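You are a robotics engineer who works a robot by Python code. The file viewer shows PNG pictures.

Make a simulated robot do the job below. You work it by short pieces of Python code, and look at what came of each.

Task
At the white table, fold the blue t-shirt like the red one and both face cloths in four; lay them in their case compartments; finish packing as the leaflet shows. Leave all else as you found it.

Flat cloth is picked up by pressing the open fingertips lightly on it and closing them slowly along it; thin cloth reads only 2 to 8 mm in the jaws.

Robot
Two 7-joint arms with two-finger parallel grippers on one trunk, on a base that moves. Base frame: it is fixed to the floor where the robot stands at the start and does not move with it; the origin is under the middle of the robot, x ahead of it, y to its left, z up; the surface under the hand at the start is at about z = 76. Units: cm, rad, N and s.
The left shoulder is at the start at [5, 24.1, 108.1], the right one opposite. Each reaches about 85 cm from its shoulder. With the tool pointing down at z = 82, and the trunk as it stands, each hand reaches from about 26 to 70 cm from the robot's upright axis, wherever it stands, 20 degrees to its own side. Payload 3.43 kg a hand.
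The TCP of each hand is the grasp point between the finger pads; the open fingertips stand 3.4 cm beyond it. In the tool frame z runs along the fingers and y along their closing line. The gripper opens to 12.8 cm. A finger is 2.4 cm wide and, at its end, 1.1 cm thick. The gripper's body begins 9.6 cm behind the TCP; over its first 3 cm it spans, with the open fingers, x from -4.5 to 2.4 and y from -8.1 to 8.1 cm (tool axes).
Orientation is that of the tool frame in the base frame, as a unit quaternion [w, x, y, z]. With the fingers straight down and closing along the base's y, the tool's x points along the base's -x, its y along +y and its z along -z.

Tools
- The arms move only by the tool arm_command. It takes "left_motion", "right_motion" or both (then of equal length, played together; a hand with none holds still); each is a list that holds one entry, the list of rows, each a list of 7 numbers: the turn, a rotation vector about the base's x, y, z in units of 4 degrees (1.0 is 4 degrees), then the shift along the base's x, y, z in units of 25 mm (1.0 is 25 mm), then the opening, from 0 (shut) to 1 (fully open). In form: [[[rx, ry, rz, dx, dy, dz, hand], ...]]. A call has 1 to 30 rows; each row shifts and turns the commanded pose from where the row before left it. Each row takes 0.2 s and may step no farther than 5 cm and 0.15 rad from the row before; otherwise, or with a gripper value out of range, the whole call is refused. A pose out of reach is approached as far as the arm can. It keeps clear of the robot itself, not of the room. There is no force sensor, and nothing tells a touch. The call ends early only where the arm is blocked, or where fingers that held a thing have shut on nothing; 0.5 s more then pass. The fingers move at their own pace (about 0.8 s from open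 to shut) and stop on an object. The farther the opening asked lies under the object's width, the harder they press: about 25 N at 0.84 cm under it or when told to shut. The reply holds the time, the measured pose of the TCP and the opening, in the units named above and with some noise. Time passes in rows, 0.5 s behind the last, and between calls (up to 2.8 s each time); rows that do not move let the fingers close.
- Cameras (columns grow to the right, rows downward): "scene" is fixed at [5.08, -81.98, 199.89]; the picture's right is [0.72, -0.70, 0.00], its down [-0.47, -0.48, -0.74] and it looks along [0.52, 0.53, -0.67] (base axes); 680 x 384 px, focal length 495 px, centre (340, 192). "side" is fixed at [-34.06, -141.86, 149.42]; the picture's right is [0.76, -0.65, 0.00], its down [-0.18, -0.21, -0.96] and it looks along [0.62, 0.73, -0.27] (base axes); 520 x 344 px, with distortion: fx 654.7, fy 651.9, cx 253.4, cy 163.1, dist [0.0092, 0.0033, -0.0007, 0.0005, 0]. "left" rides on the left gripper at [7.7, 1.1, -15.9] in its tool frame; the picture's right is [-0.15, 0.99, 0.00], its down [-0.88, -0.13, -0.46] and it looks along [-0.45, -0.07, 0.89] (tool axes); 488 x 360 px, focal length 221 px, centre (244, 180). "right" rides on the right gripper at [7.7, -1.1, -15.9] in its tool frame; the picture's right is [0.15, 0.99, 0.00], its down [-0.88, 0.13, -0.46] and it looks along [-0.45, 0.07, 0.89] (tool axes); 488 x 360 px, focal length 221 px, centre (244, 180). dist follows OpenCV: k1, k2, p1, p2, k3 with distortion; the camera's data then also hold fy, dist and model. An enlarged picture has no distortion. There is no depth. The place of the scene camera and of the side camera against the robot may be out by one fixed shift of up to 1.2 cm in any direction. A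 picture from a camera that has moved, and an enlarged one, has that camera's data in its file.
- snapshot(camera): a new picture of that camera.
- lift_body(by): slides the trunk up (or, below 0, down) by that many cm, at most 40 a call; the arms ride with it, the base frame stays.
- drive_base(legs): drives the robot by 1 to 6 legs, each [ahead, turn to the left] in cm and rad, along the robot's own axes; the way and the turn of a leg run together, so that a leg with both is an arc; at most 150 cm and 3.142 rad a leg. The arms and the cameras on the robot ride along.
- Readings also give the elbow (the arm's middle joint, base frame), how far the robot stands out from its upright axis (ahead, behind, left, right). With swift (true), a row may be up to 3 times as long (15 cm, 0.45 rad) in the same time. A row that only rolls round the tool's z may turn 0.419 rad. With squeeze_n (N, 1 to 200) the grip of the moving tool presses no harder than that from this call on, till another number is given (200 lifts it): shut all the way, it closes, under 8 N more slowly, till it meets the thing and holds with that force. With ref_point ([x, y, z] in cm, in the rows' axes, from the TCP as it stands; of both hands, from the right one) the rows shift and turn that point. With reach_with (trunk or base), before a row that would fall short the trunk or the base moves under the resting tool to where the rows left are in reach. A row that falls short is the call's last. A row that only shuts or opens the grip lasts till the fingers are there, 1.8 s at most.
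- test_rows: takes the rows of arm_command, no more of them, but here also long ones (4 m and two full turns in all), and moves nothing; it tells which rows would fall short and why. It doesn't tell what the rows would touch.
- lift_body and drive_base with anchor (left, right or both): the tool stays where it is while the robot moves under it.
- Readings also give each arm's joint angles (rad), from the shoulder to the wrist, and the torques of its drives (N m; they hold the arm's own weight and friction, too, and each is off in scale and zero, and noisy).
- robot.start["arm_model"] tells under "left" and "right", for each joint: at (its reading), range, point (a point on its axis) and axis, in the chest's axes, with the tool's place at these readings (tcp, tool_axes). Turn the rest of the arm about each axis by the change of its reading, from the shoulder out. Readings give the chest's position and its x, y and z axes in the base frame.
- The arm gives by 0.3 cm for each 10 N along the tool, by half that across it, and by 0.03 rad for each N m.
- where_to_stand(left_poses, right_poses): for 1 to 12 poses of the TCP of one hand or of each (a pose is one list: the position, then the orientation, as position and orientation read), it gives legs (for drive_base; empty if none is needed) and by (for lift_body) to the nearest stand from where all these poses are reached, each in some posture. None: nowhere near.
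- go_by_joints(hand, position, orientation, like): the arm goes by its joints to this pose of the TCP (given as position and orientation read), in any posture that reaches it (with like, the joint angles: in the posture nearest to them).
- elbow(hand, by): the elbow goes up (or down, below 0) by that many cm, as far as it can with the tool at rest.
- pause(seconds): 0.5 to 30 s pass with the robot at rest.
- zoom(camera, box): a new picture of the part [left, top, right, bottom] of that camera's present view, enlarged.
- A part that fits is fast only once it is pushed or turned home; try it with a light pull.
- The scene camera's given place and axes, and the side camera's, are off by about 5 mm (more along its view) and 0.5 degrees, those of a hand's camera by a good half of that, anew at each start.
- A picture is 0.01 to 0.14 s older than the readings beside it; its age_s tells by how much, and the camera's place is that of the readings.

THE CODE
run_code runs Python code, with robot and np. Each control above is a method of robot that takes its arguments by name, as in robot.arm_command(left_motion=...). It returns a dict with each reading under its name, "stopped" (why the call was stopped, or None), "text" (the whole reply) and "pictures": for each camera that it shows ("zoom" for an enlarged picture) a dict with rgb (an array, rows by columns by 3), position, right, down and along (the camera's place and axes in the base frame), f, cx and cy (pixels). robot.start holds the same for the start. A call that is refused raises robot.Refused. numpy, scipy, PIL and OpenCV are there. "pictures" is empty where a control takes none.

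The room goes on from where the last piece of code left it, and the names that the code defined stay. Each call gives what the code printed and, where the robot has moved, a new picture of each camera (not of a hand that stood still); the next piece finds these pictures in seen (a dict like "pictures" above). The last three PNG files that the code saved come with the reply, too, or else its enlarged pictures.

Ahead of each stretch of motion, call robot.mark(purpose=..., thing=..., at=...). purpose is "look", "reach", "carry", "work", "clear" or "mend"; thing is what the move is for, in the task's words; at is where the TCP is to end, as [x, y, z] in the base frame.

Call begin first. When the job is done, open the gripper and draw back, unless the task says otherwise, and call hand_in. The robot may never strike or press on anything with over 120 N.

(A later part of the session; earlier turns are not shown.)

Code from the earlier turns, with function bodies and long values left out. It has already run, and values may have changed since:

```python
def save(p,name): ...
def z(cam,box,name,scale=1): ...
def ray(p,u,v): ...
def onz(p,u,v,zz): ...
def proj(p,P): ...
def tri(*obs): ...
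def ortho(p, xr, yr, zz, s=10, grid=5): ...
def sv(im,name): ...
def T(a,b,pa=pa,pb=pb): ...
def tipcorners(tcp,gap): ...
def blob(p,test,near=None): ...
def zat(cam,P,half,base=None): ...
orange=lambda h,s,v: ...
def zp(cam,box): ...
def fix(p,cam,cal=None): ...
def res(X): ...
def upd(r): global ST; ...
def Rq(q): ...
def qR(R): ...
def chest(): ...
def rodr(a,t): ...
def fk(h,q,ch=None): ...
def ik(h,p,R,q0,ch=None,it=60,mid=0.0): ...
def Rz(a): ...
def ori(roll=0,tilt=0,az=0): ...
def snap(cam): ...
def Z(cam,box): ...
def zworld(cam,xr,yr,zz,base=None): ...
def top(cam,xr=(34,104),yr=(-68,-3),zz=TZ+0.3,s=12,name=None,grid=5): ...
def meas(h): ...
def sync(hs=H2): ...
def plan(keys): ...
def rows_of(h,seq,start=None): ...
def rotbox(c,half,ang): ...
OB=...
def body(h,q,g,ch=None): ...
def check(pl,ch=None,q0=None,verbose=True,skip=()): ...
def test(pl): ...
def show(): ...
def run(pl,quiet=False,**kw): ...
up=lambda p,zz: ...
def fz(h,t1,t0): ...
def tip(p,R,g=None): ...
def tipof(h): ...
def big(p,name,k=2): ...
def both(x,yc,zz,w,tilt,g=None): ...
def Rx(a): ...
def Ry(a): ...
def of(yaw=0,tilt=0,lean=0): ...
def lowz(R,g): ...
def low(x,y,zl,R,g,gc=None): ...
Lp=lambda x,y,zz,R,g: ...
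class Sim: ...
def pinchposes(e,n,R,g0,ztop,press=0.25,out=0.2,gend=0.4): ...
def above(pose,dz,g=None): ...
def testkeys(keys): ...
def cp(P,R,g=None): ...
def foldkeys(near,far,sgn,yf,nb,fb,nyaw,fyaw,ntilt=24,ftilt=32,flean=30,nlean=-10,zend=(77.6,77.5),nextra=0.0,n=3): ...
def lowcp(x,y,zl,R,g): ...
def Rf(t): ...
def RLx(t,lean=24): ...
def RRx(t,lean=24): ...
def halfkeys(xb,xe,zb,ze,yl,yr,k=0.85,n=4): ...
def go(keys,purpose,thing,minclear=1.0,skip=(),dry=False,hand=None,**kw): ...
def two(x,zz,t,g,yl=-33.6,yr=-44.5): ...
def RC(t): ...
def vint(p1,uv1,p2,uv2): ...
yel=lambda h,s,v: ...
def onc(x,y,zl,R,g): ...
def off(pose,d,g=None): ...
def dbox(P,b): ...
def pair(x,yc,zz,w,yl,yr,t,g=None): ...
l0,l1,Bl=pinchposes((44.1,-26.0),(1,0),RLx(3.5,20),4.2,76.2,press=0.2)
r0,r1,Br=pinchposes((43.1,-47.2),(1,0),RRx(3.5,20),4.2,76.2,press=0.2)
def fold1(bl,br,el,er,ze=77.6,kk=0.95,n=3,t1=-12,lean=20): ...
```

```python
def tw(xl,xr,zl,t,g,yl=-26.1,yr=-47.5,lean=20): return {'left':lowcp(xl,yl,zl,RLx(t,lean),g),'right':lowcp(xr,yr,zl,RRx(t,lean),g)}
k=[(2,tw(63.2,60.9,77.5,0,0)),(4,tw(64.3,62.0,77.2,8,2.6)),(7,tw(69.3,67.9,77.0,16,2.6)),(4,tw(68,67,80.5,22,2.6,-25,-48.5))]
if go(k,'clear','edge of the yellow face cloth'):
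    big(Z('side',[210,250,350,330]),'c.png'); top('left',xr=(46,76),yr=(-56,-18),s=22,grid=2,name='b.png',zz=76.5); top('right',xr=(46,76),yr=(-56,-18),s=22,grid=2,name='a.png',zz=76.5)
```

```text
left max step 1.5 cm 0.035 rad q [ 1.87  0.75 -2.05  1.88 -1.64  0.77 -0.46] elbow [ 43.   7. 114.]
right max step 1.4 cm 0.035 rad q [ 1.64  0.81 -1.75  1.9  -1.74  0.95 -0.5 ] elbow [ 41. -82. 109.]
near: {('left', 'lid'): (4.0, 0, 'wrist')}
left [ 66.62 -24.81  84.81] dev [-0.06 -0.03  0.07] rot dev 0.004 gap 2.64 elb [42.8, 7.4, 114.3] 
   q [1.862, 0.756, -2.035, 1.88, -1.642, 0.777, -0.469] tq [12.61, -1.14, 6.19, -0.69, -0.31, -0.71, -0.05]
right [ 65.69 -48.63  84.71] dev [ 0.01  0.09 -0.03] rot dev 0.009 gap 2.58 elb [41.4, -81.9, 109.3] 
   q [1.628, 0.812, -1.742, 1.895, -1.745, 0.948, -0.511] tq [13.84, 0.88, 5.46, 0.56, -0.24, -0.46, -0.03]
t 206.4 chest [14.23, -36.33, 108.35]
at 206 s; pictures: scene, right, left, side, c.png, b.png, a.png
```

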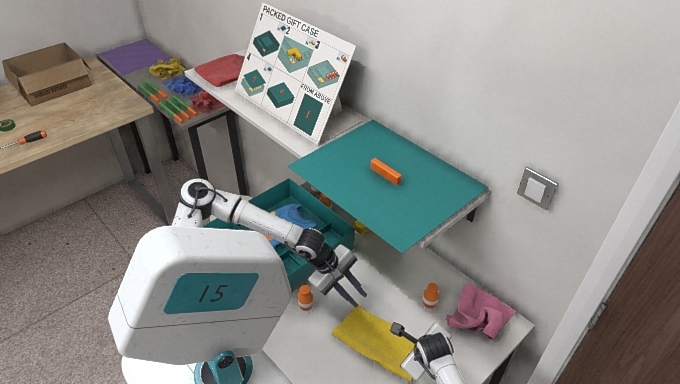

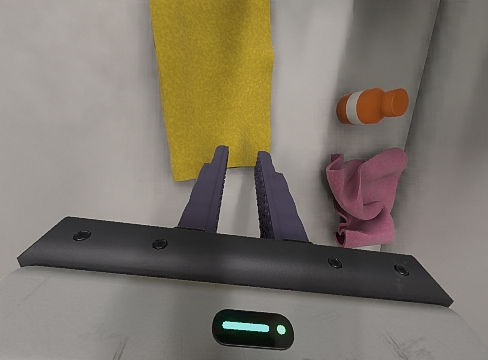

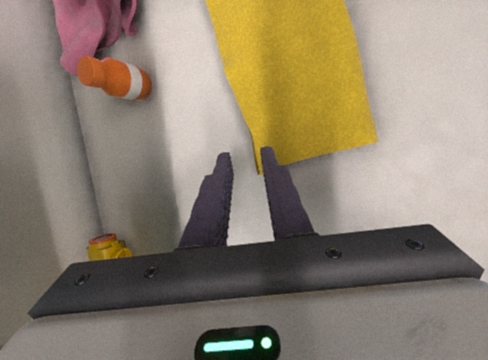

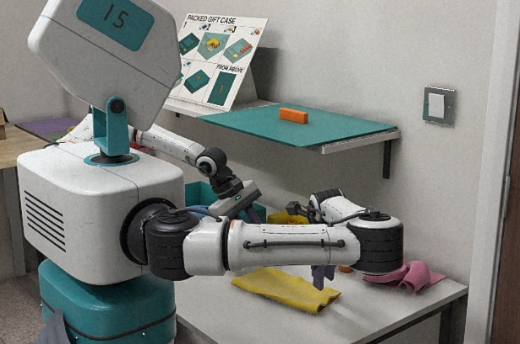

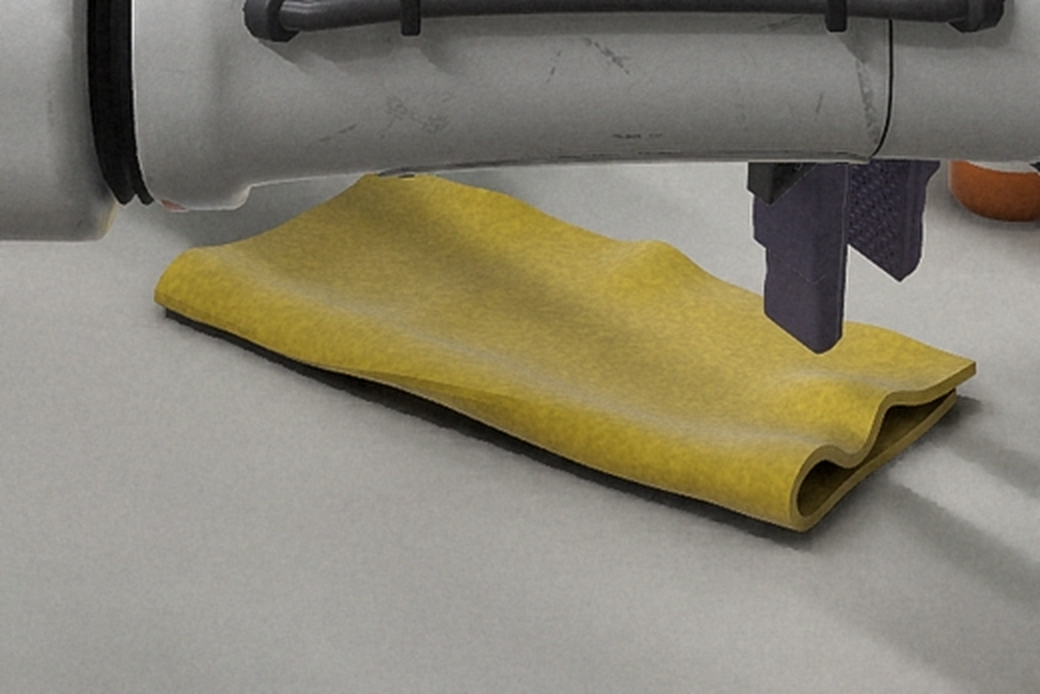

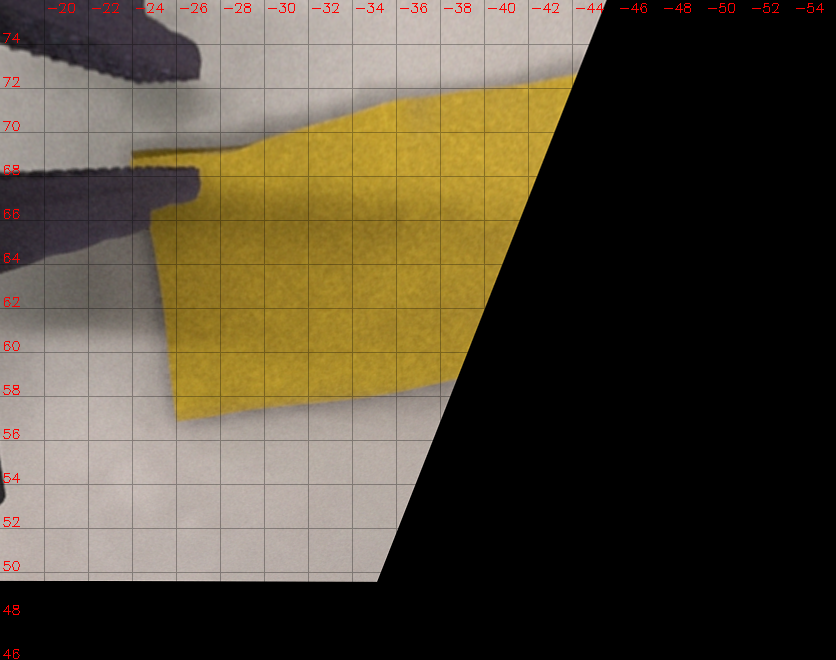

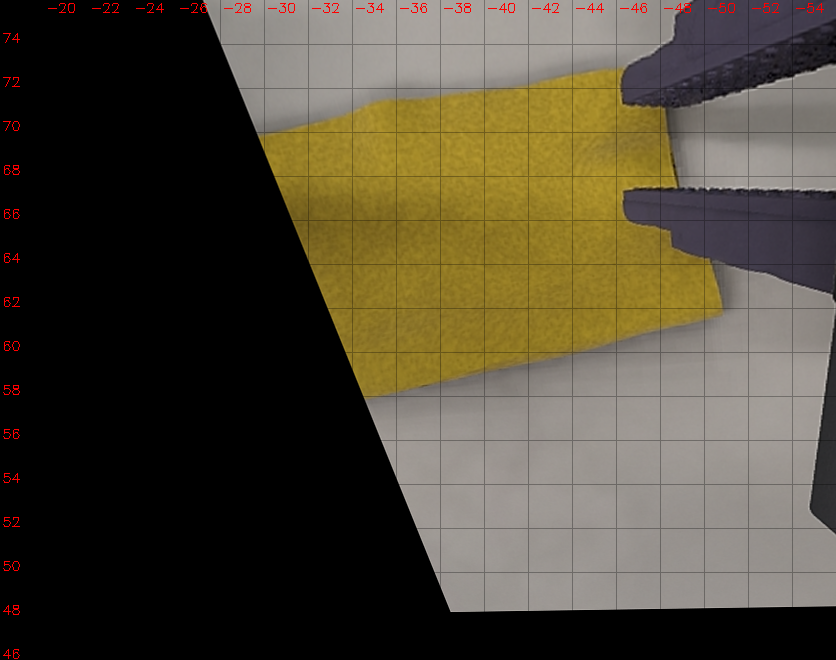

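```python
u=np.array([-0.19,0.982])  # along the strip, right end to left end
RR2=Rz(11)@of(0,22,7)
r0,r1,Br=pinchposes((67.0,-49.5),u,RR2,4.4,76.55,press=0.2,gend=1.0)
print(Br)
k=[(11,{'right':above(r0,4.5),'left':cp([62,-12,90],Rz(-8)@of(-30,25,-22),4.5)}),(4,{'right':r0})]
if go(k,'reach','end of the yellow face cloth',hand='right'):
    big(Z('right',[110,50,340,230]),'c.png')
    go([(9,{'right':r1}),(1,{'right':r1})],'work','pinch the end of the yellow face cloth')
    big(Z('right',[110,50,340,230]),'b.png'); big(Z('side',[260,255,360,330]),'a.png')
```

```text
[ 66.29812309 -45.88008875  76.36342819]
left max step 2.7 cm 0.104 rad q [ 1.99  1.34 -1.97  1.9  -1.05  0.98 -0.17] elbow [ 28.  17. 111.]
right max step 1.5 cm 0.132 rad q [ 1.5   0.67 -1.71  1.82 -1.94  1.1   1.06] elbow [ 44. -78. 106.]
near: {}
left [ 61.75 -10.4   93.19] dev [-0.01 -0.01  0.04] rot dev 0.002 gap 4.34 elb [28.4, 17.3, 111.0] 
   q [1.993, 1.335, -1.957, 1.89, -1.04, 0.986, -0.169] tq [8.28, -4.46, 6.45, -0.49, 0.31, -0.72, -0.13]
right [ 66.41 -47.9   79.91] dev [0.05 0.12 0.25] rot dev 0.012 gap 4.58 elb [44.2, -78.5, 106.2] 
   q [1.511, 0.67, -1.703, 1.822, -1.939, 1.107, 1.063] tq [11.77, 0.32, 3.24, 0.3, -0.15, -0.05, -0.06]
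t 209.9 chest [14.16, -36.32, 108.02]
right max step 0.3 cm 0.000 rad q [ 1.51  0.63 -1.7   1.81 -1.94  1.12  1.1 ] elbow [ 45. -77. 106.]
near: {}
left [ 61.76 -10.41  93.18] dev [-0.   -0.02  0.03] rot dev 0.002 gap 4.34 elb [28.4, 17.3, 111.2] 
   q [1.99, 1.335, -1.958, 1.892, -1.04, 0.983, -0.171] tq [8.65, -4.44, 6.5, -0.46, 0.3, -0.69, -0.1]
right [ 66.17 -46.29  79.98] dev [0.13 0.08 0.12] rot dev 0.010 gap 1.12 elb [44.9, -77.4, 106.5] 
   q [1.517, 0.628, -1.712, 1.813, -1.943, 1.107, 1.101] tq [11.47, 0.19, 3.73, 0.96, 0.14, -0.19, -0.14]
t 212.3 chest [14.19, -36.34, 108.2]
at 212 s; pictures: scene, right, left, side, c.png, b.png, a.png
```

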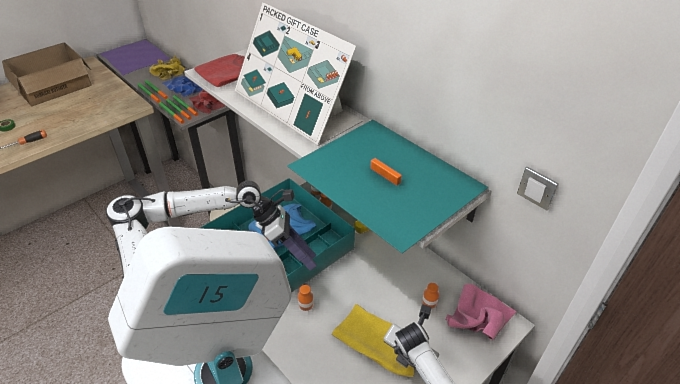

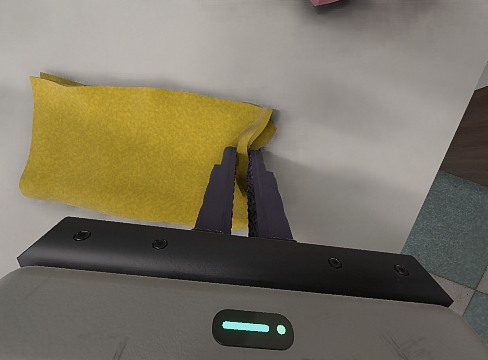

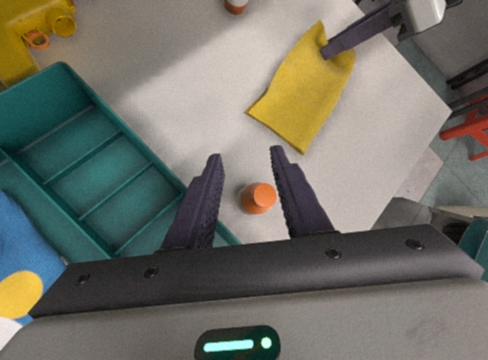

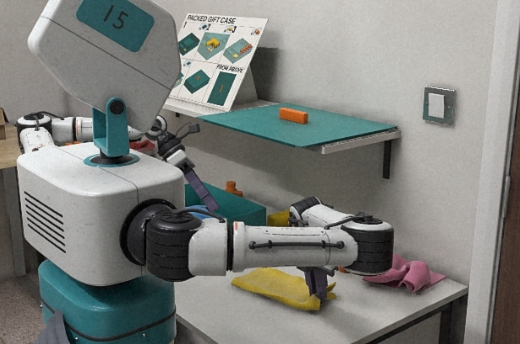

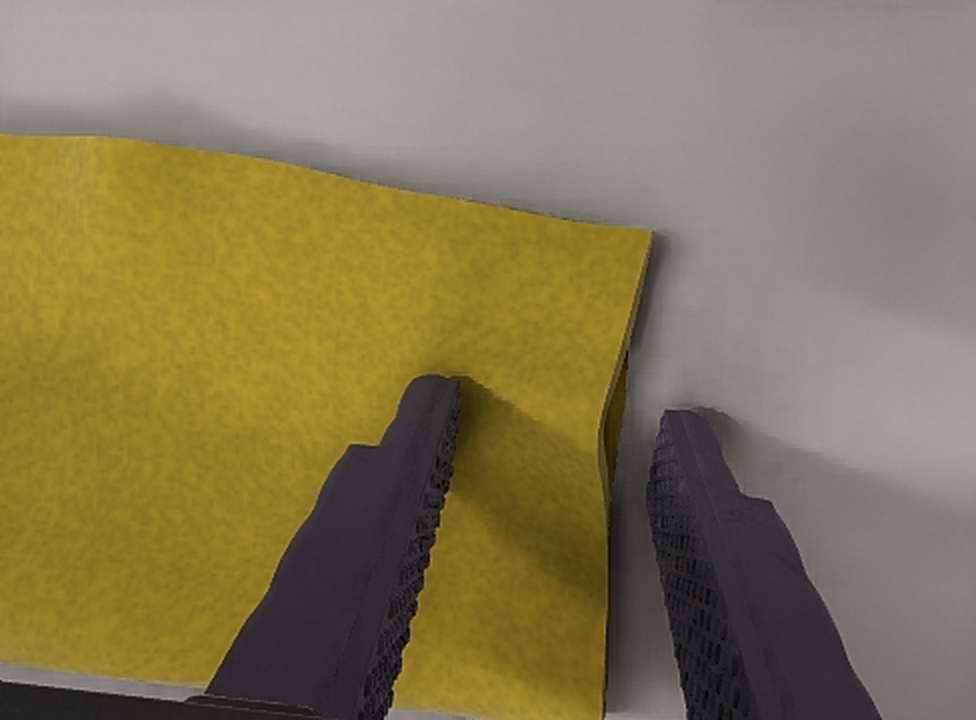

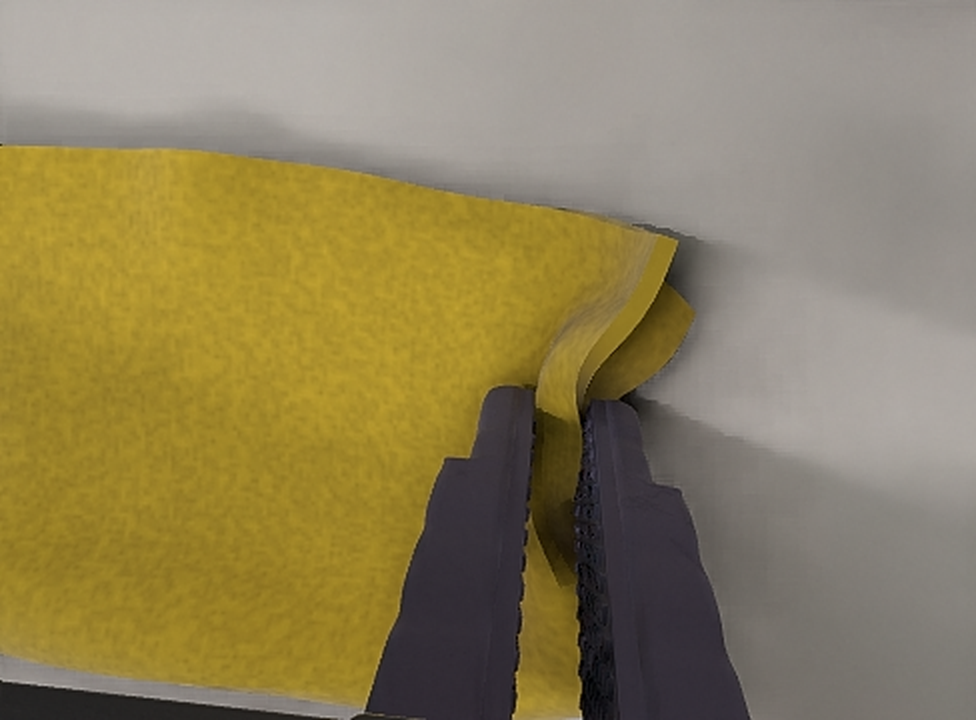

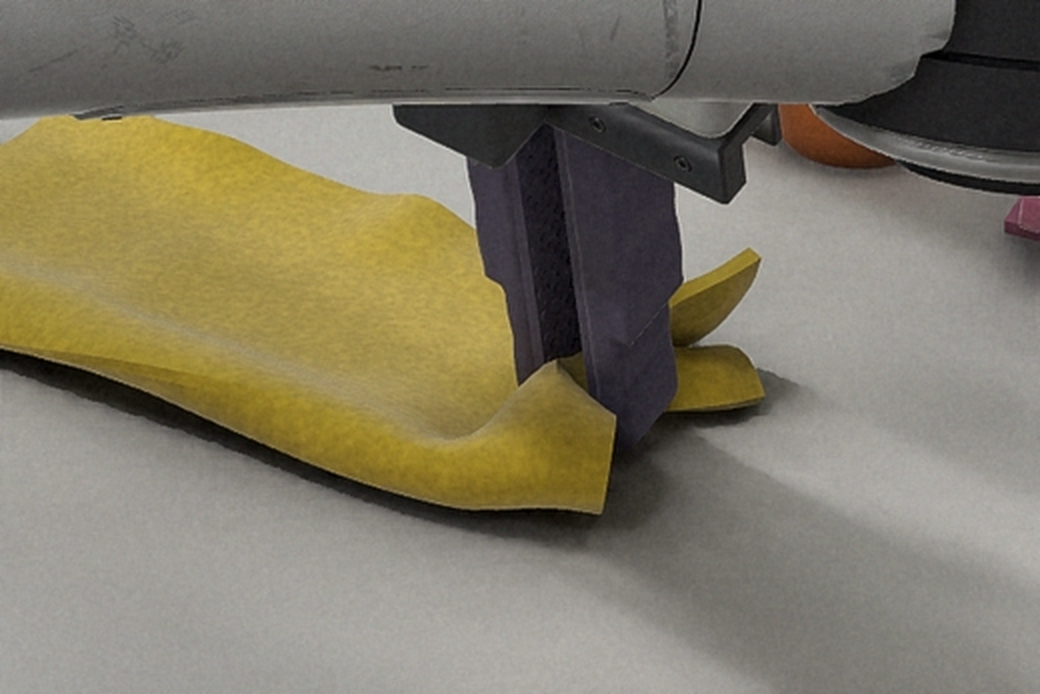

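```python
def fold2(b,e,yaw,ze=78.6,kk=1.0,n=3,l1=-6,tilt=24):
    keys=[]; b=np.array(b[:2],float); e=np.array(e,float); r=np.linalg.norm(e-b)/2
    for t in np.linspace(0,1,7)[1:]:
        a=np.pi*t; s=(1-np.cos(a))/2; xy=b+(e-b)*s
        keys.append((n,{'right':cp([xy[0],xy[1],76.5+(ze-76.5)*t+kk*r*np.sin(a)],Rz(yaw)@of(0,tilt+3*np.sin(a),7+(l1-7)*t))}))
    return keys
if go(fold2(Br,(63.6,-31.0),11),'work','fold the yellow face cloth in four'):
    big(Z('side',[210,245,350,330]),'c.png'); top('left',xr=(50,80),yr=(-52,-16),s=22,grid=2,name='b.png',zz=76.8); big(Z('right',[100,30,380,230]),'a.png')
```

```text
right max step 1.6 cm 0.024 rad q [ 1.6   0.03 -1.75  1.57 -1.98  1.41  1.39] elbow [ 50. -60. 109.]
near: {('right', 'lid'): (3.2, 7, 'cam')}
left [ 61.78 -10.41  93.17] dev [ 0.02 -0.02  0.02] rot dev 0.002 gap 4.34 elb [28.4, 17.3, 111.0] 
   q [1.993, 1.335, -1.957, 1.89, -1.04, 0.988, -0.169] tq [8.43, -4.12, 6.46, -0.55, 0.33, -0.7, -0.11]
right [ 63.18 -30.61  82.04] dev [ 0.11  0.12 -0.05] rot dev 0.009 gap 0.99 elb [50.0, -59.8, 108.6] 
   q [1.602, 0.028, -1.747, 1.576, -1.984, 1.405, 1.389] tq [14.05, 1.31, 4.99, 0.1, -0.48, 0.11, -0.11]
t 216.4 chest [14.21, -36.34, 108.0]
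at 216 s; pictures: scene, right, side, c.png, b.png, a.png
```

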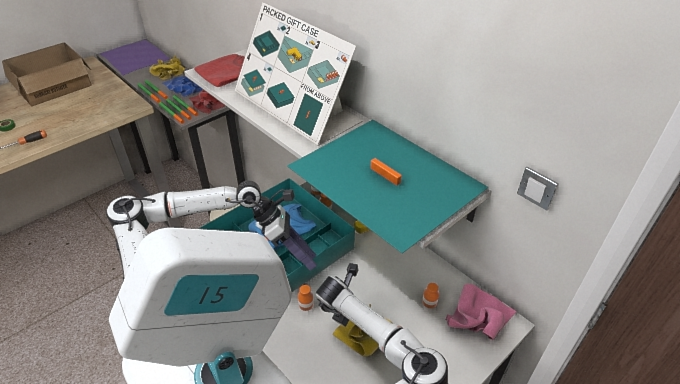

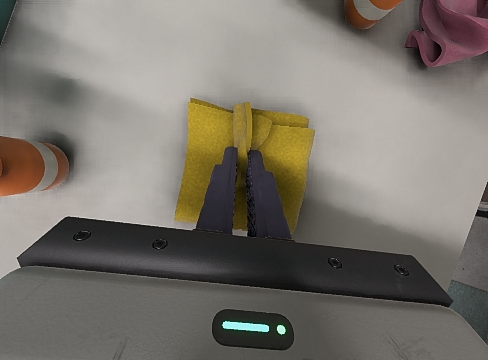

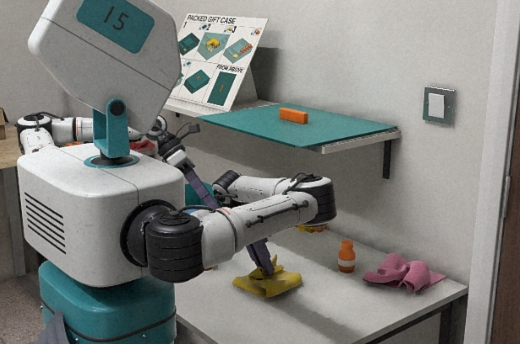

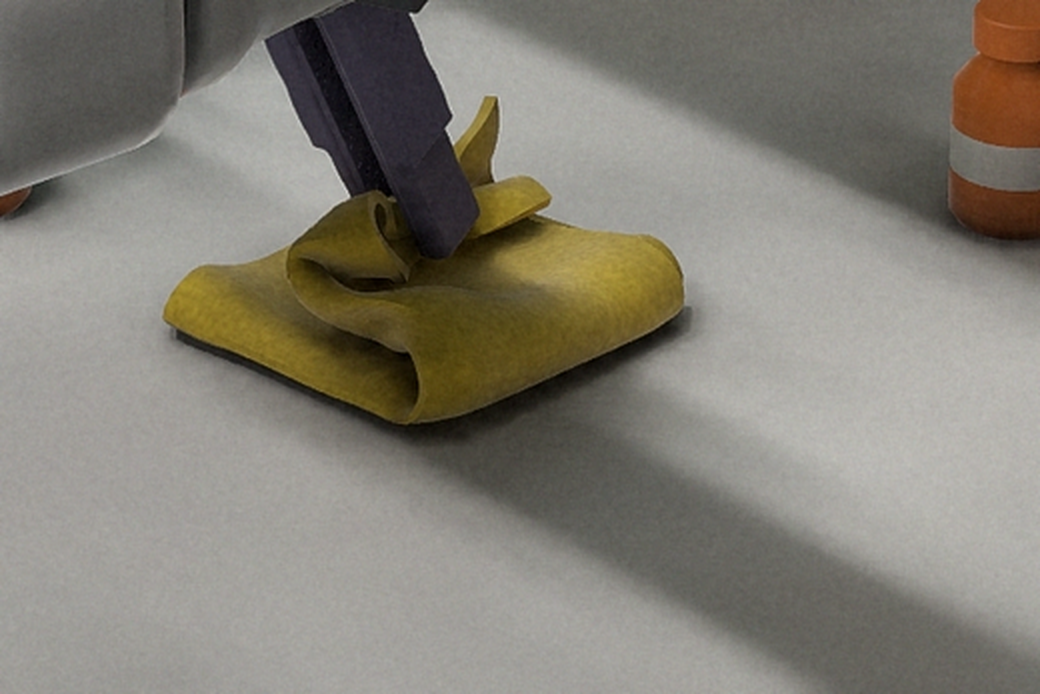

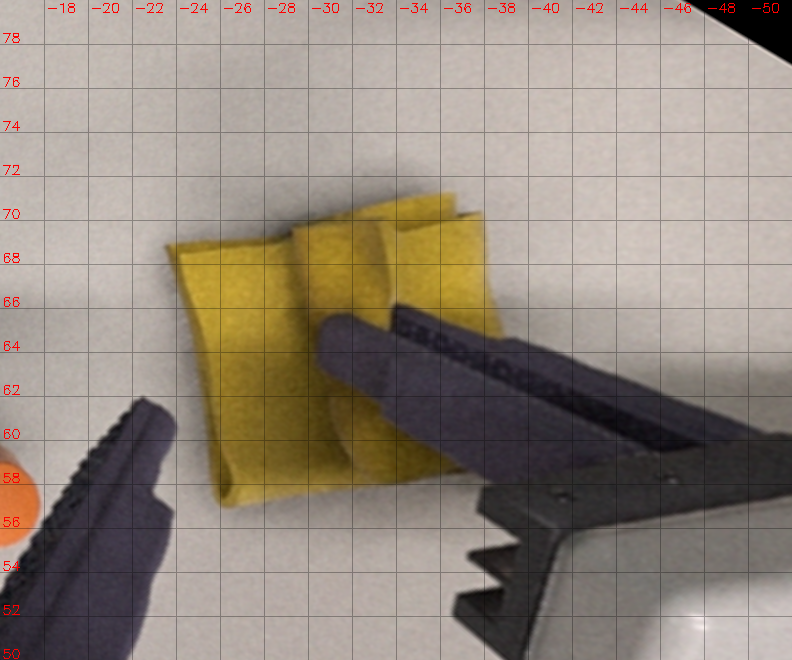

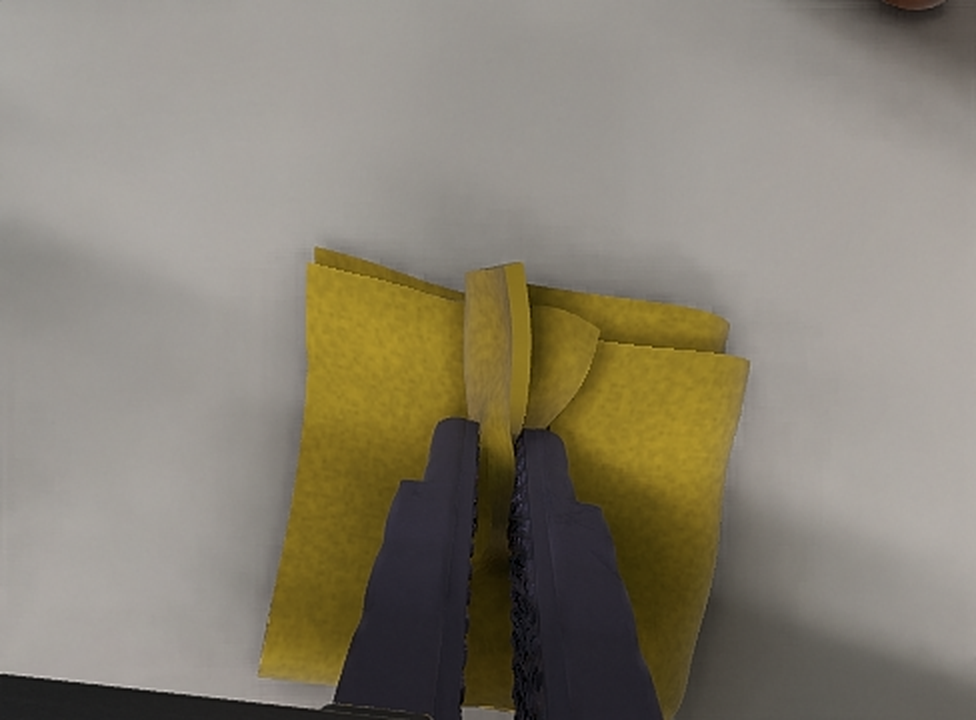

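```python
R2=Rz(11)@of(0,24,-4)
def at2(s,zz,g,R=R2): xy=np.array([63.6,-31.0])+u*s; return {'right':cp([xy[0],xy[1],zz],R,g)}
k=[(3,at2(1.5,78.5,0)),(4,at2(2.9,78.7,3.2,Rz(11)@of(0,24,3))),(4,at2(5.6,79.0,3.2,Rz(11)@of(0,24,8))),(3,at2(5.6,83,3.2,Rz(11)@of(0,25,8)))]
if go(k,'clear','yellow face cloth'):
    big(Z('side',[210,245,350,330]),'c.png'); top('left',xr=(50,80),yr=(-52,-16),s=22,grid=2,name='b.png',zz=77.5); big(Z('right',[150,60,400,250]),'a.png')
```

```text
right max step 1.8 cm 0.031 rad q [ 1.6   0.06 -1.62  1.62 -1.95  1.31  1.44] elbow [ 50. -61. 109.]
near: {}
left [ 61.78 -10.4   93.16] dev [ 0.02 -0.01  0.01] rot dev 0.004 gap 4.34 elb [28.4, 17.3, 111.1] 
   q [1.993, 1.335, -1.957, 1.89, -1.04, 0.986, -0.169] tq [8.78, -4.21, 6.5, -0.5, 0.3, -0.69, -0.1]
right [ 62.2  -25.95  86.43] dev [ 0.09  0.13 -0.04] rot dev 0.005 gap 3.2 elb [50.0, -60.7, 109.09] 
   q [1.606, 0.059, -1.623, 1.611, -1.946, 1.3, 1.44] tq [13.68, 0.01, 5.21, 0.01, -0.47, -0.13, -0.12]
t 220.0 chest [14.22, -36.33, 108.05]
at 220 s; pictures: scene, right, side, c.png, b.png, a.png
```

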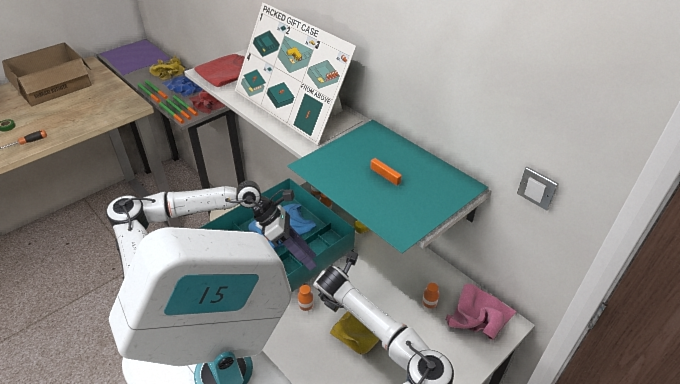

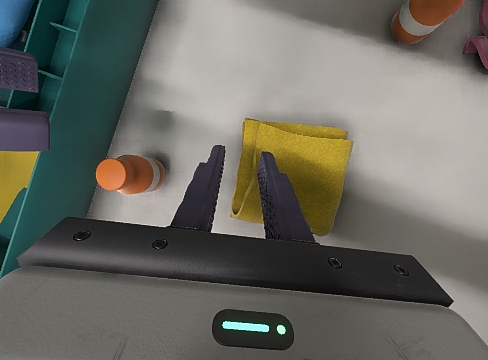

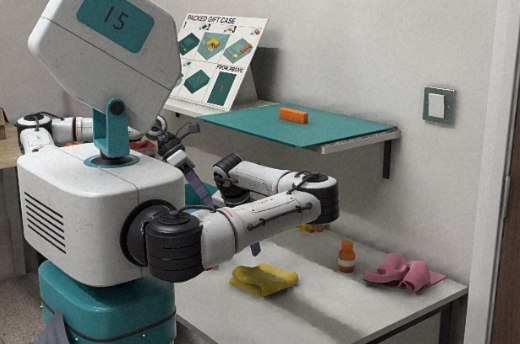

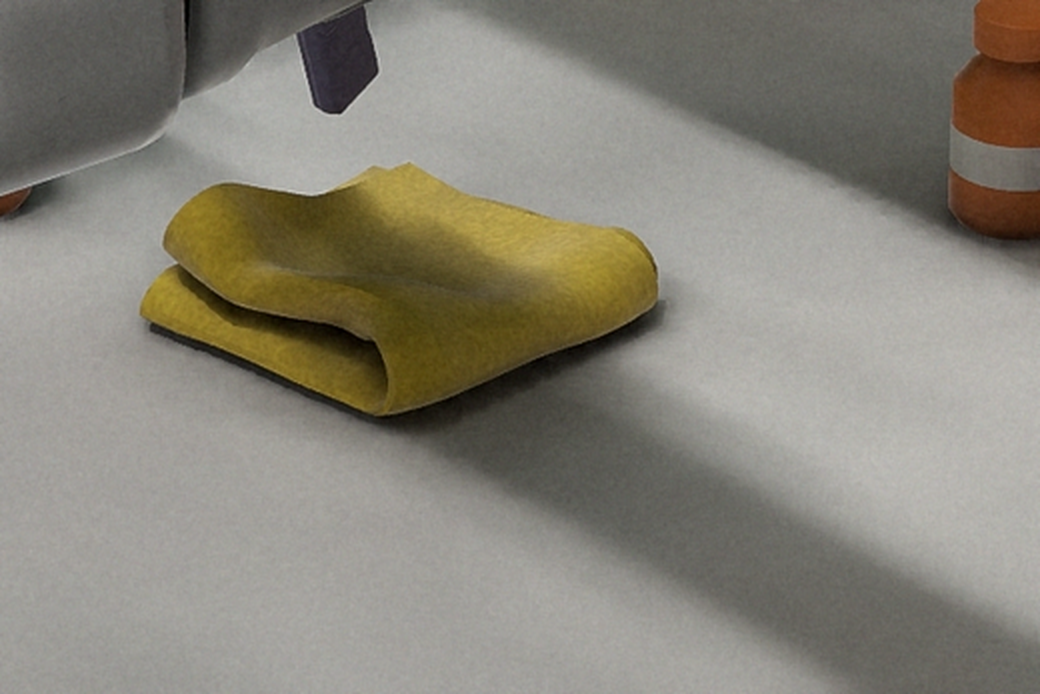

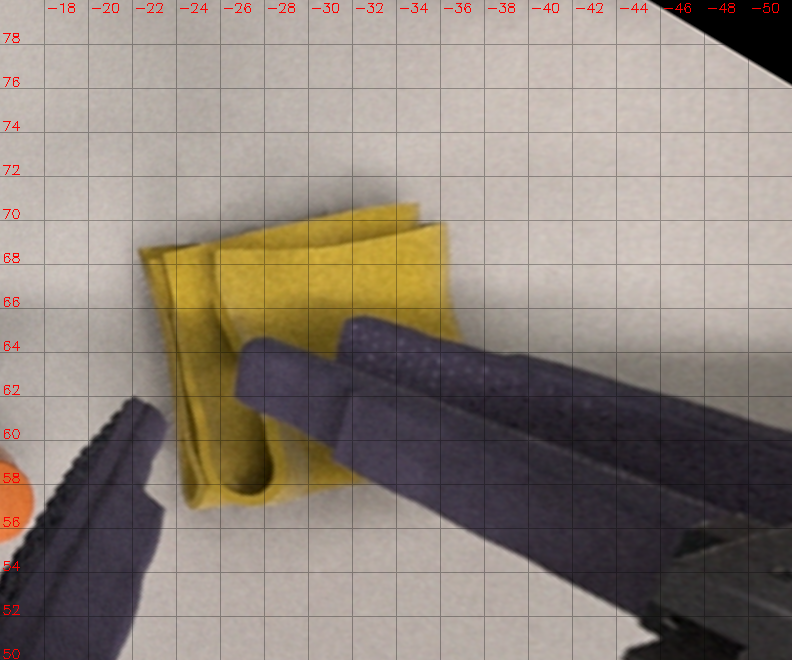

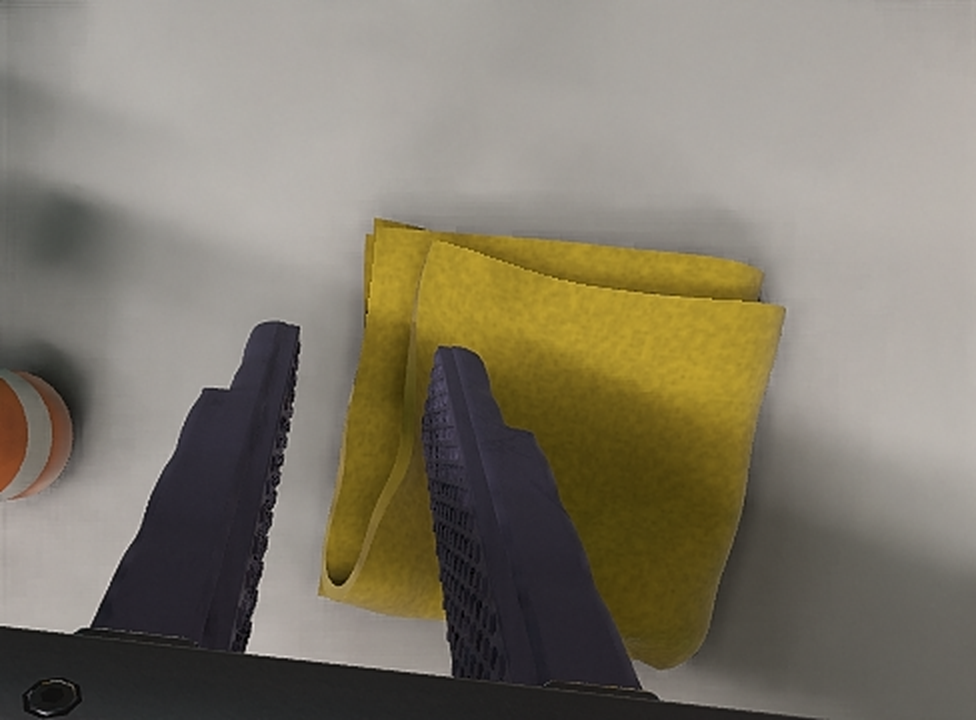

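```python
print(OB)
show() if False else None
p=snap('scene'); big(p,'scene.png')
p=snap('right'); big(p,'right.png')
p=snap('left'); big(p,'left.png')
```

```text
{'shelf': (array([ 89.5 ,  15.  , 110.05]), array([14.  , 54.3 ,  0.85]), array([[ 0.99974261,  0.02268733,  0.        ],
       [-0.02268733,  0.99974261, -0.        ],
       [-0.        ,  0.        ,  1.        ]])), 'lid': (array([ 85.55, -17.15, 111.4 ]), array([17. , 21.4,  0.5]), array([[ 0.99972243,  0.02355976,  0.        ],
       [-0.02355976,  0.99972243, -0.        ],
       [-0.        ,  0.        ,  1.        ]])), 'wall': (array([113.,   0., 100.]), array([ 10., 150., 100.]), array([[ 0.99974261,  0.02268733,  0.        ],
       [-0.02268733,  0.99974261, -0.        ],
       [-0.        ,  0.        ,  1.        ]])), 'table': (array([ 70.3, -17. ,  73.9]), array([31.3, 46. ,  2. ]), array([[ 0.99978068,  0.02094242,  0.        ],
       [-0.02094242,  0.99978068, -0.        ],
       [-0.        ,  0.        ,  1.        ]])), 'caseR': (array([63.05, -7.25, 80.3 ]), array([21.2 ,  0.2 ,  4.45]), array([[ 0.99972243,  0.02355976,  0.        ],
       [-0.02355976,  0.99972243, -0.        ],
       [-0.        ,  0.        ,  1.        ]])), 'caseL': (array([63.9, 26.3, 80.3]), array([21.2 ,  0.2 ,  4.45]), array([[ 0.99972243,  0.02355976,  0.        ],
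       [-0.02355976,  0.99972243, -0.        ],
       [-0.        ,  0.        ,  1.        ]])), 'caseN': (array([42.3, 10. , 80.3]), array([ 0.2 , 16.8 ,  4.45]), array([[ 0.99972243,  0.02355976,  0.        ],
       [-0.02355976,  0.99972243, -0.        ],
       [-0.        ,  0.        ,  1.        ]])), 'caseF': (array([84.7,  9.1, 80.3]), array([ 0.2 , 16.8 ,  4.45]), array([[ 0.99972243,  0.02355976,  0.        ],
       [-0.02355976,  0.99972243, -0.        ],
       [-0.        ,  0.        ,  1.        ]])), 'b1': (array([ 58.3 , -13.66,  79.8 ]), array([2.1, 2.1, 3.9]), None), 'b2': (array([ 85.05, -38.4 ,  79.8 ]), array([2.1, 2.1, 3.9]), None), 'div': (array([60.1,  9.5, 78.1]), array([ 0.2, 16.5,  2.2]), array([[ 0.99972243,  0.02355976,  0.        ],
       [-0.02355976,  0.99972243, -0.        ],
       [-0.        ,  0.        ,  1.        ]])), 'div2': (array([72.2,  4. , 78.1]), array([12. ,  0.2,  2.2]), array([[ 0.99972243,  0.02355976,  0.        ],
       [-0.02355976,  0.99972243, -0.        ],
       [-0.        ,  0.        ,  1.        ]]))}
at 220 s; pictures: scene.png, right.png, left.png
```

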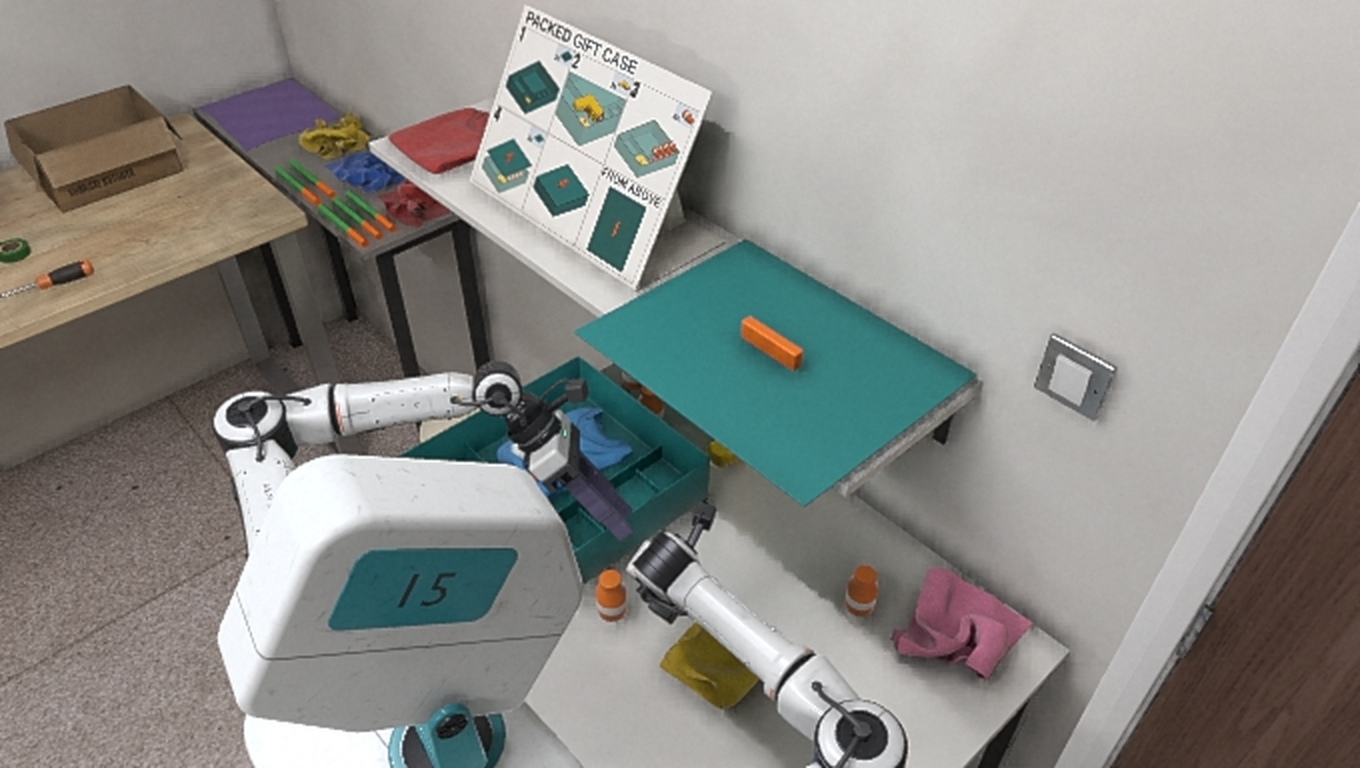

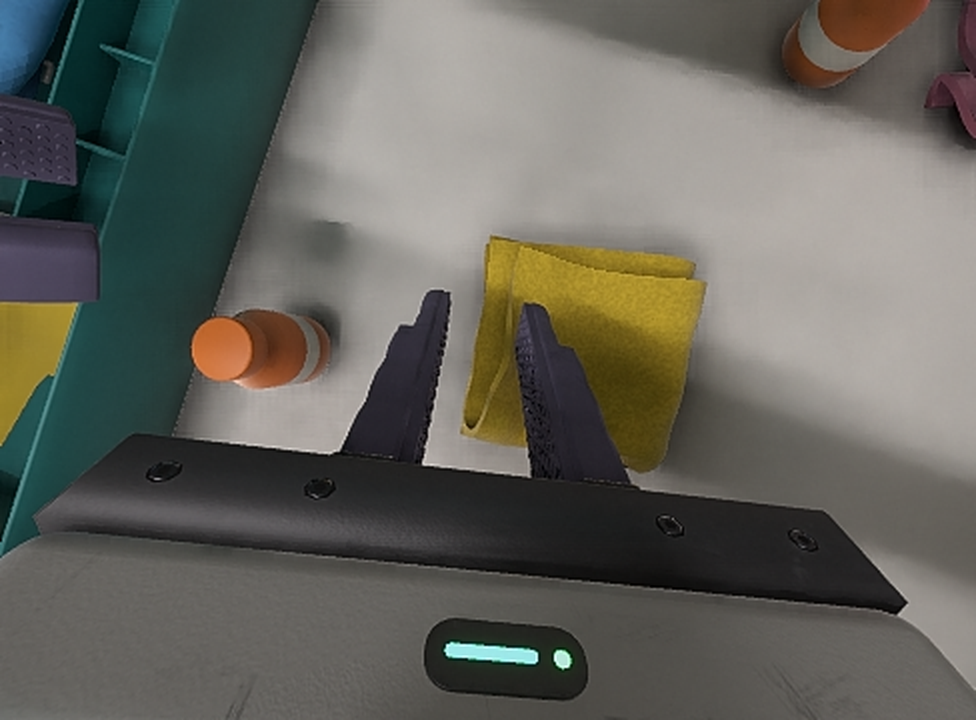

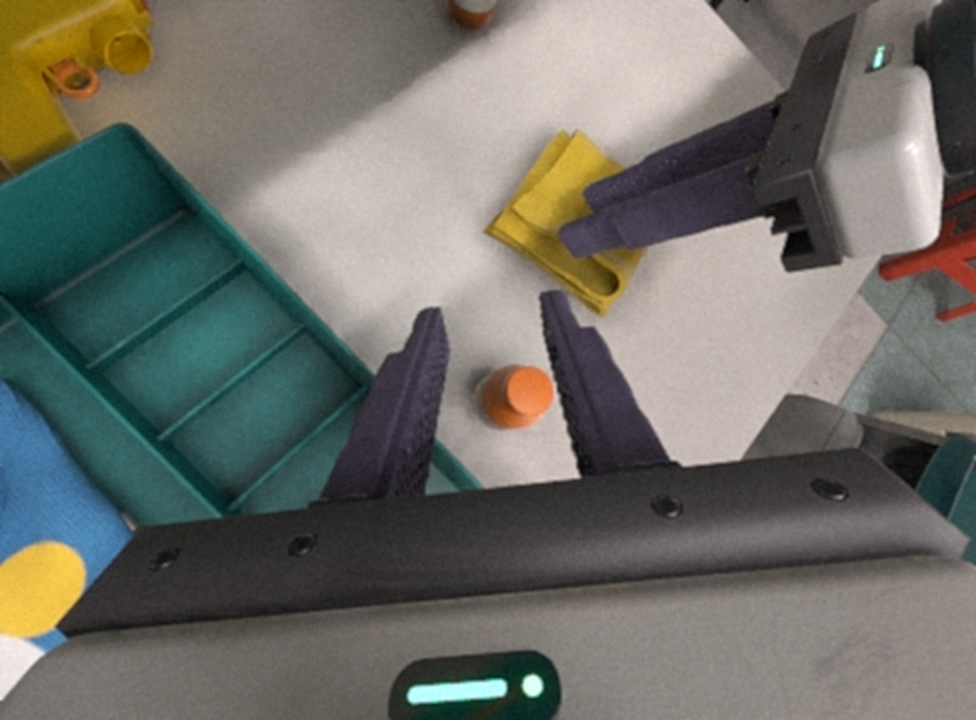

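```python
pL=Z('left',[230,50,340,170]); sv(pL['rgb'],'a.png')
pR=Z('right',[215,105,365,245]); sv(pR['rgb'],'b.png')
print(pL['rgb'].shape,pR['rgb'].shape)
pS=Z('scene',[310,295,400,365]); sv(pS['rgb'],'c.png')
```

```text
(360, 488, 3) (360, 488, 3)
at 220 s; pictures: a.png, b.png, c.png
```

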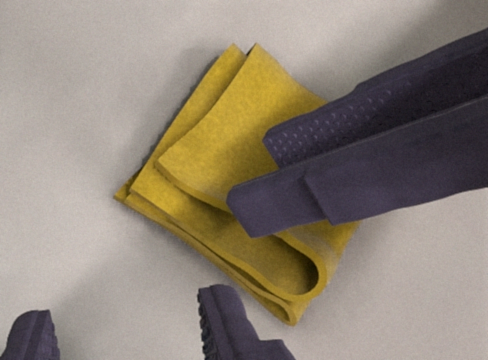

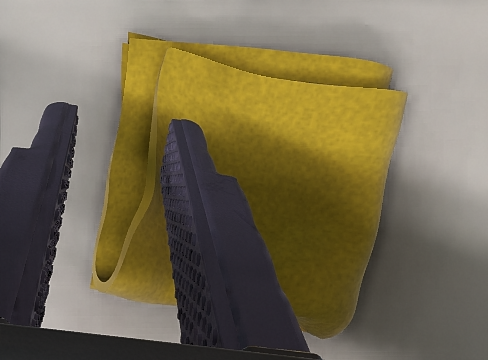

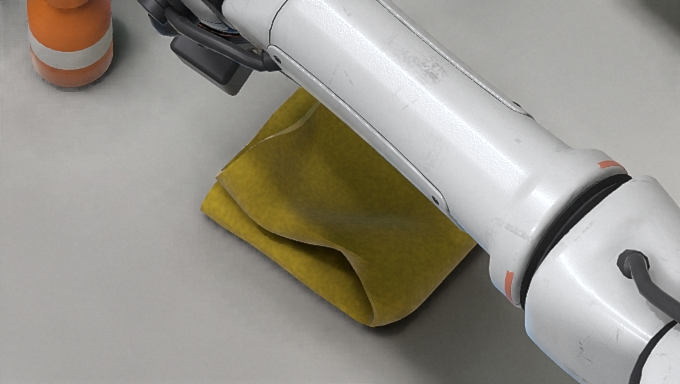

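```python
print(Sim.__dict__.keys())
def qpinch(I,yaw,tilt,lean,g,zin):
    "left/right hand, closing along y; inner (+y) fingertip's inner contact edge at I=(x,y), z=zin"
    R=Rz(yaw)@of(0,tilt,lean); yv=R[:,1]*np.sign(R[1,1])
    c=np.array([I[0],I[1],zin])-yv*g/2
    return cp(c,R,g)
def tips(pose,g=None):
    p,R,g0=pose; g=g0 if g is None else g; t=p+3.4*R[:,2]; yv=R[:,1]*np.sign(R[1,1])
    out=[]
    for s in(1,-1):
        c=np.array([t+sx*1.2*R[:,0]+s*(g/2+e)*yv for sx in(-1,1) for e in(0,1.1)]); out.append(c[c[:,2].argmin()].round(2))
    return out
u=np.array([-0.19,0.982]); E=np.array([64.6,-36.7]); I=E+u*4.2
for lean,g in((9,5.0),(14,3.0),(20,1.8)):
    print(lean,g,tips(qpinch(I,11,12,lean,g,77.05)))
pre=above(qpinch(I,11,12,9,5.0,77.05),5)
keys=[(6,{'right':((64,-42,92),Rz(11)@of(0,30,5),3.8),'left':((60,-13,94),Rz(0)@of(-15,20,-14),4.5)}),
      (7,{'right':((72,-58,91),of(15,40,0),4.3),'left':((61,-26,91),Rz(8)@of(-3,14,2),5.0)}),
      (5,{'right':((74,-61,89),of(20,42,0),4.3),'left':pre})]
go(keys,'reach','yellow face cloth',dry=True,hand='left')
```

```text
dict_keys(['__module__', '__firstlineno__', '__enter__', '__exit__', 'go', 'drive', 'lift', '__static_attributes__', '__dict__', '__weakref__', '__doc__'])
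9 5.0 [array([ 63.61, -32.61,  77.01]), array([ 64.76, -38.52,  76.05])]
14 3.0 [array([ 63.61, -32.6 ,  77.01]), array([ 64.37, -36.51,  76.02])]
20 1.8 [array([ 63.61, -32.6 ,  77.01]), array([ 64.13, -35.27,  76.02])]
left max step 2.6 cm 0.072 rad q [ 1.91  0.02 -2.03  1.39 -1.37  1.35  1.46] elbow [ 49. -14. 117.]
right max step 3.1 cm 0.029 rad q [ 1.59  1.02 -1.65  1.82 -1.95  0.86  0.59] elbow [ 37. -86. 108.]
near: {('right', 'lid'): (3.4, 3, 'cam'), ('left', 'lid'): (1.2, 13, 'cam')}
NOT RUN []
at 220 s; pictures: scene, side
```

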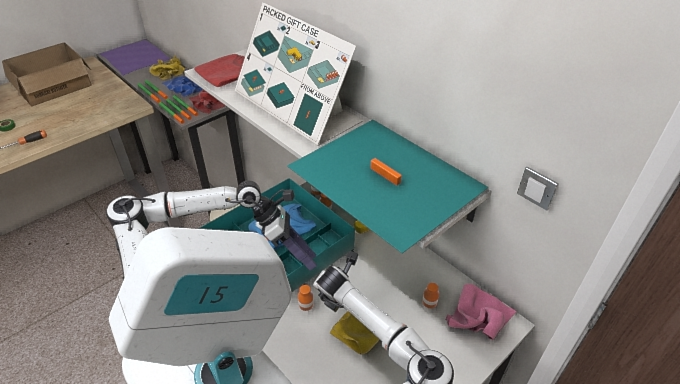

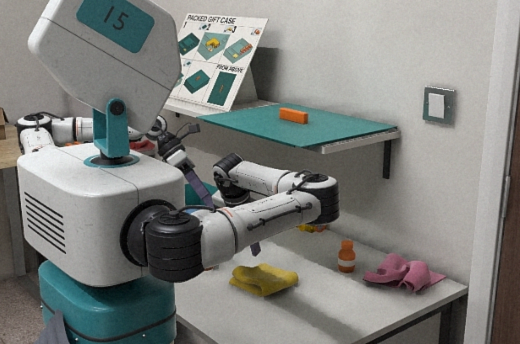

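```python
P0=qpinch(I,11,12,9,5.0,77.05)
pre=above(P0,4.5)
K1=[(6,{'right':((64,-42,90),Rz(11)@of(0,30,5),3.8),'left':((60,-14,92),Rz(0)@of(-15,22,-14),4.5)}),
      (7,{'right':((72,-58,90),of(15,40,0),4.3),'left':((60,-26,88.5),Rz(8)@of(-3,16,2),5.0)}),
      (5,{'right':((74,-61,89),of(20,42,0),4.3),'left':pre})]
K2=[(5,{'left':P0})]
def closek(I,yaw,tilt,zin,seq=((4,14,3.0),(3,20,1.8),(3,22,0.9))):
    ks=[(n,{'left':qpinch(I,yaw,tilt,l,g,zin)}) for n,l,g in seq]
    p,R,g=ks[-1][1]['left']; ks.append((1,{'left':(p,R,0)})); return ks
K3=closek(I,11,12,77.05)
RCc=lambda lean,t=11: Rz(-1.35)@of(0,t,lean)
K4=[(5,{'left':cp([61.5,-31,84],Rz(11)@of(0,12,22))}),(6,{'left':cp([55,-25,95],Rz(8)@of(0,12,20))}),(8,{'left':cp([52,-4,97.5],Rz(2)@of(0,12,18))}),(8,{'left':cp([51.7,18,94.5],RCc(18))}),(4,{'left':cp([51.7,20.5,90],RCc(18))})]
K5=[(4,{'left':cp([51.7,20.5,85],RCc(18))}),(4,{'left':cp([51.6,18,81],RCc(18))}),(4,{'left':cp([51.6,15.3,77.8],RCc(16))})]
with Sim() as s:
    for K in (K1,K2,K3,K4,K5): s.go(K)
```

```text
left max step 2.5 cm 0.071 rad q [ 1.88  0.03 -2.    1.39 -1.4   1.36  1.47] elbow [ 49. -14. 117.]
right max step 3.0 cm 0.029 rad q [ 1.61  1.02 -1.67  1.82 -1.95  0.85  0.59] elbow [ 37. -86. 109.]
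near: {('right', 'lid'): (3.9, 3, 'cam'), ('left', 'b1'): (3.5, 8, 'finger'), ('left', 'lid'): (3.3, 17, 'wrist')}
left max step 0.9 cm 0.000 rad q [ 1.8   0.01 -2.05  1.37 -1.46  1.3   1.5 ] elbow [ 50. -14. 114.]
near: {('left', 'lid'): (3.7, 0, 'wrist')}
left max step 0.2 cm 0.035 rad q [ 1.78 -0.14 -2.11  1.2  -1.41  1.49  1.42] elbow [ 49. -19. 113.]
near: {}
left max step 3.3 cm 0.014 rad q [ 2.42  1.68 -2.11  1.94 -1.9   1.76  0.15] elbow [ 19.  19. 106.]
near: {('left', 'lid'): (1.3, 6, 'cam')}
left max step 1.3 cm 0.009 rad q [ 2.26  1.68 -2.37  2.07 -2.02  1.44  0.41] elbow [ 19.  19. 106.]
near: {}
at 220 s; pictures: none, as the robot has not moved
```

```python
go(K1,'reach','yellow face cloth',hand='left')
p=snap('left'); big(p,'left.png')
p=snap('right'); big(p,'right.png')
```

```text
left max step 2.5 cm 0.071 rad q [ 1.88  0.03 -2.    1.39 -1.4   1.36  1.47] elbow [ 49. -14. 117.]
right max step 3.0 cm 0.029 rad q [ 1.61  1.02 -1.67  1.82 -1.95  0.85  0.59] elbow [ 37. -86. 109.]
near: {('right', 'lid'): (3.9, 3, 'cam'), ('left', 'b1'): (3.5, 8, 'finger'), ('left', 'lid'): (3.3, 17, 'wrist')}
left [ 64.57 -35.53  84.62] dev [-0.07 -0.04 -0.03] rot dev 0.004 gap 4.94 elb [49.4, -13.5, 116.5] 
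   q [1.874, 0.03, -1.998, 1.391, -1.412, 1.367, 1.478] tq [14.32, 1.63, 4.88, -2.16, -0.42, -0.07, -0.07]
right [ 74.03 -60.8   88.96] dev [ 0.03  0.2  -0.04] rot dev 0.011 gap 4.19 elb [36.6, -86.0, 108.5] 
   q [1.611, 1.018, -1.674, 1.817, -1.953, 0.85, 0.586] tq [12.33, 0.64, 5.72, 0.44, -0.43, -0.56, -0.06]
t 224.1 chest [14.2, -36.34, 108.02]
at 224 s; pictures: scene, right, left, side, left.png, right.png
```

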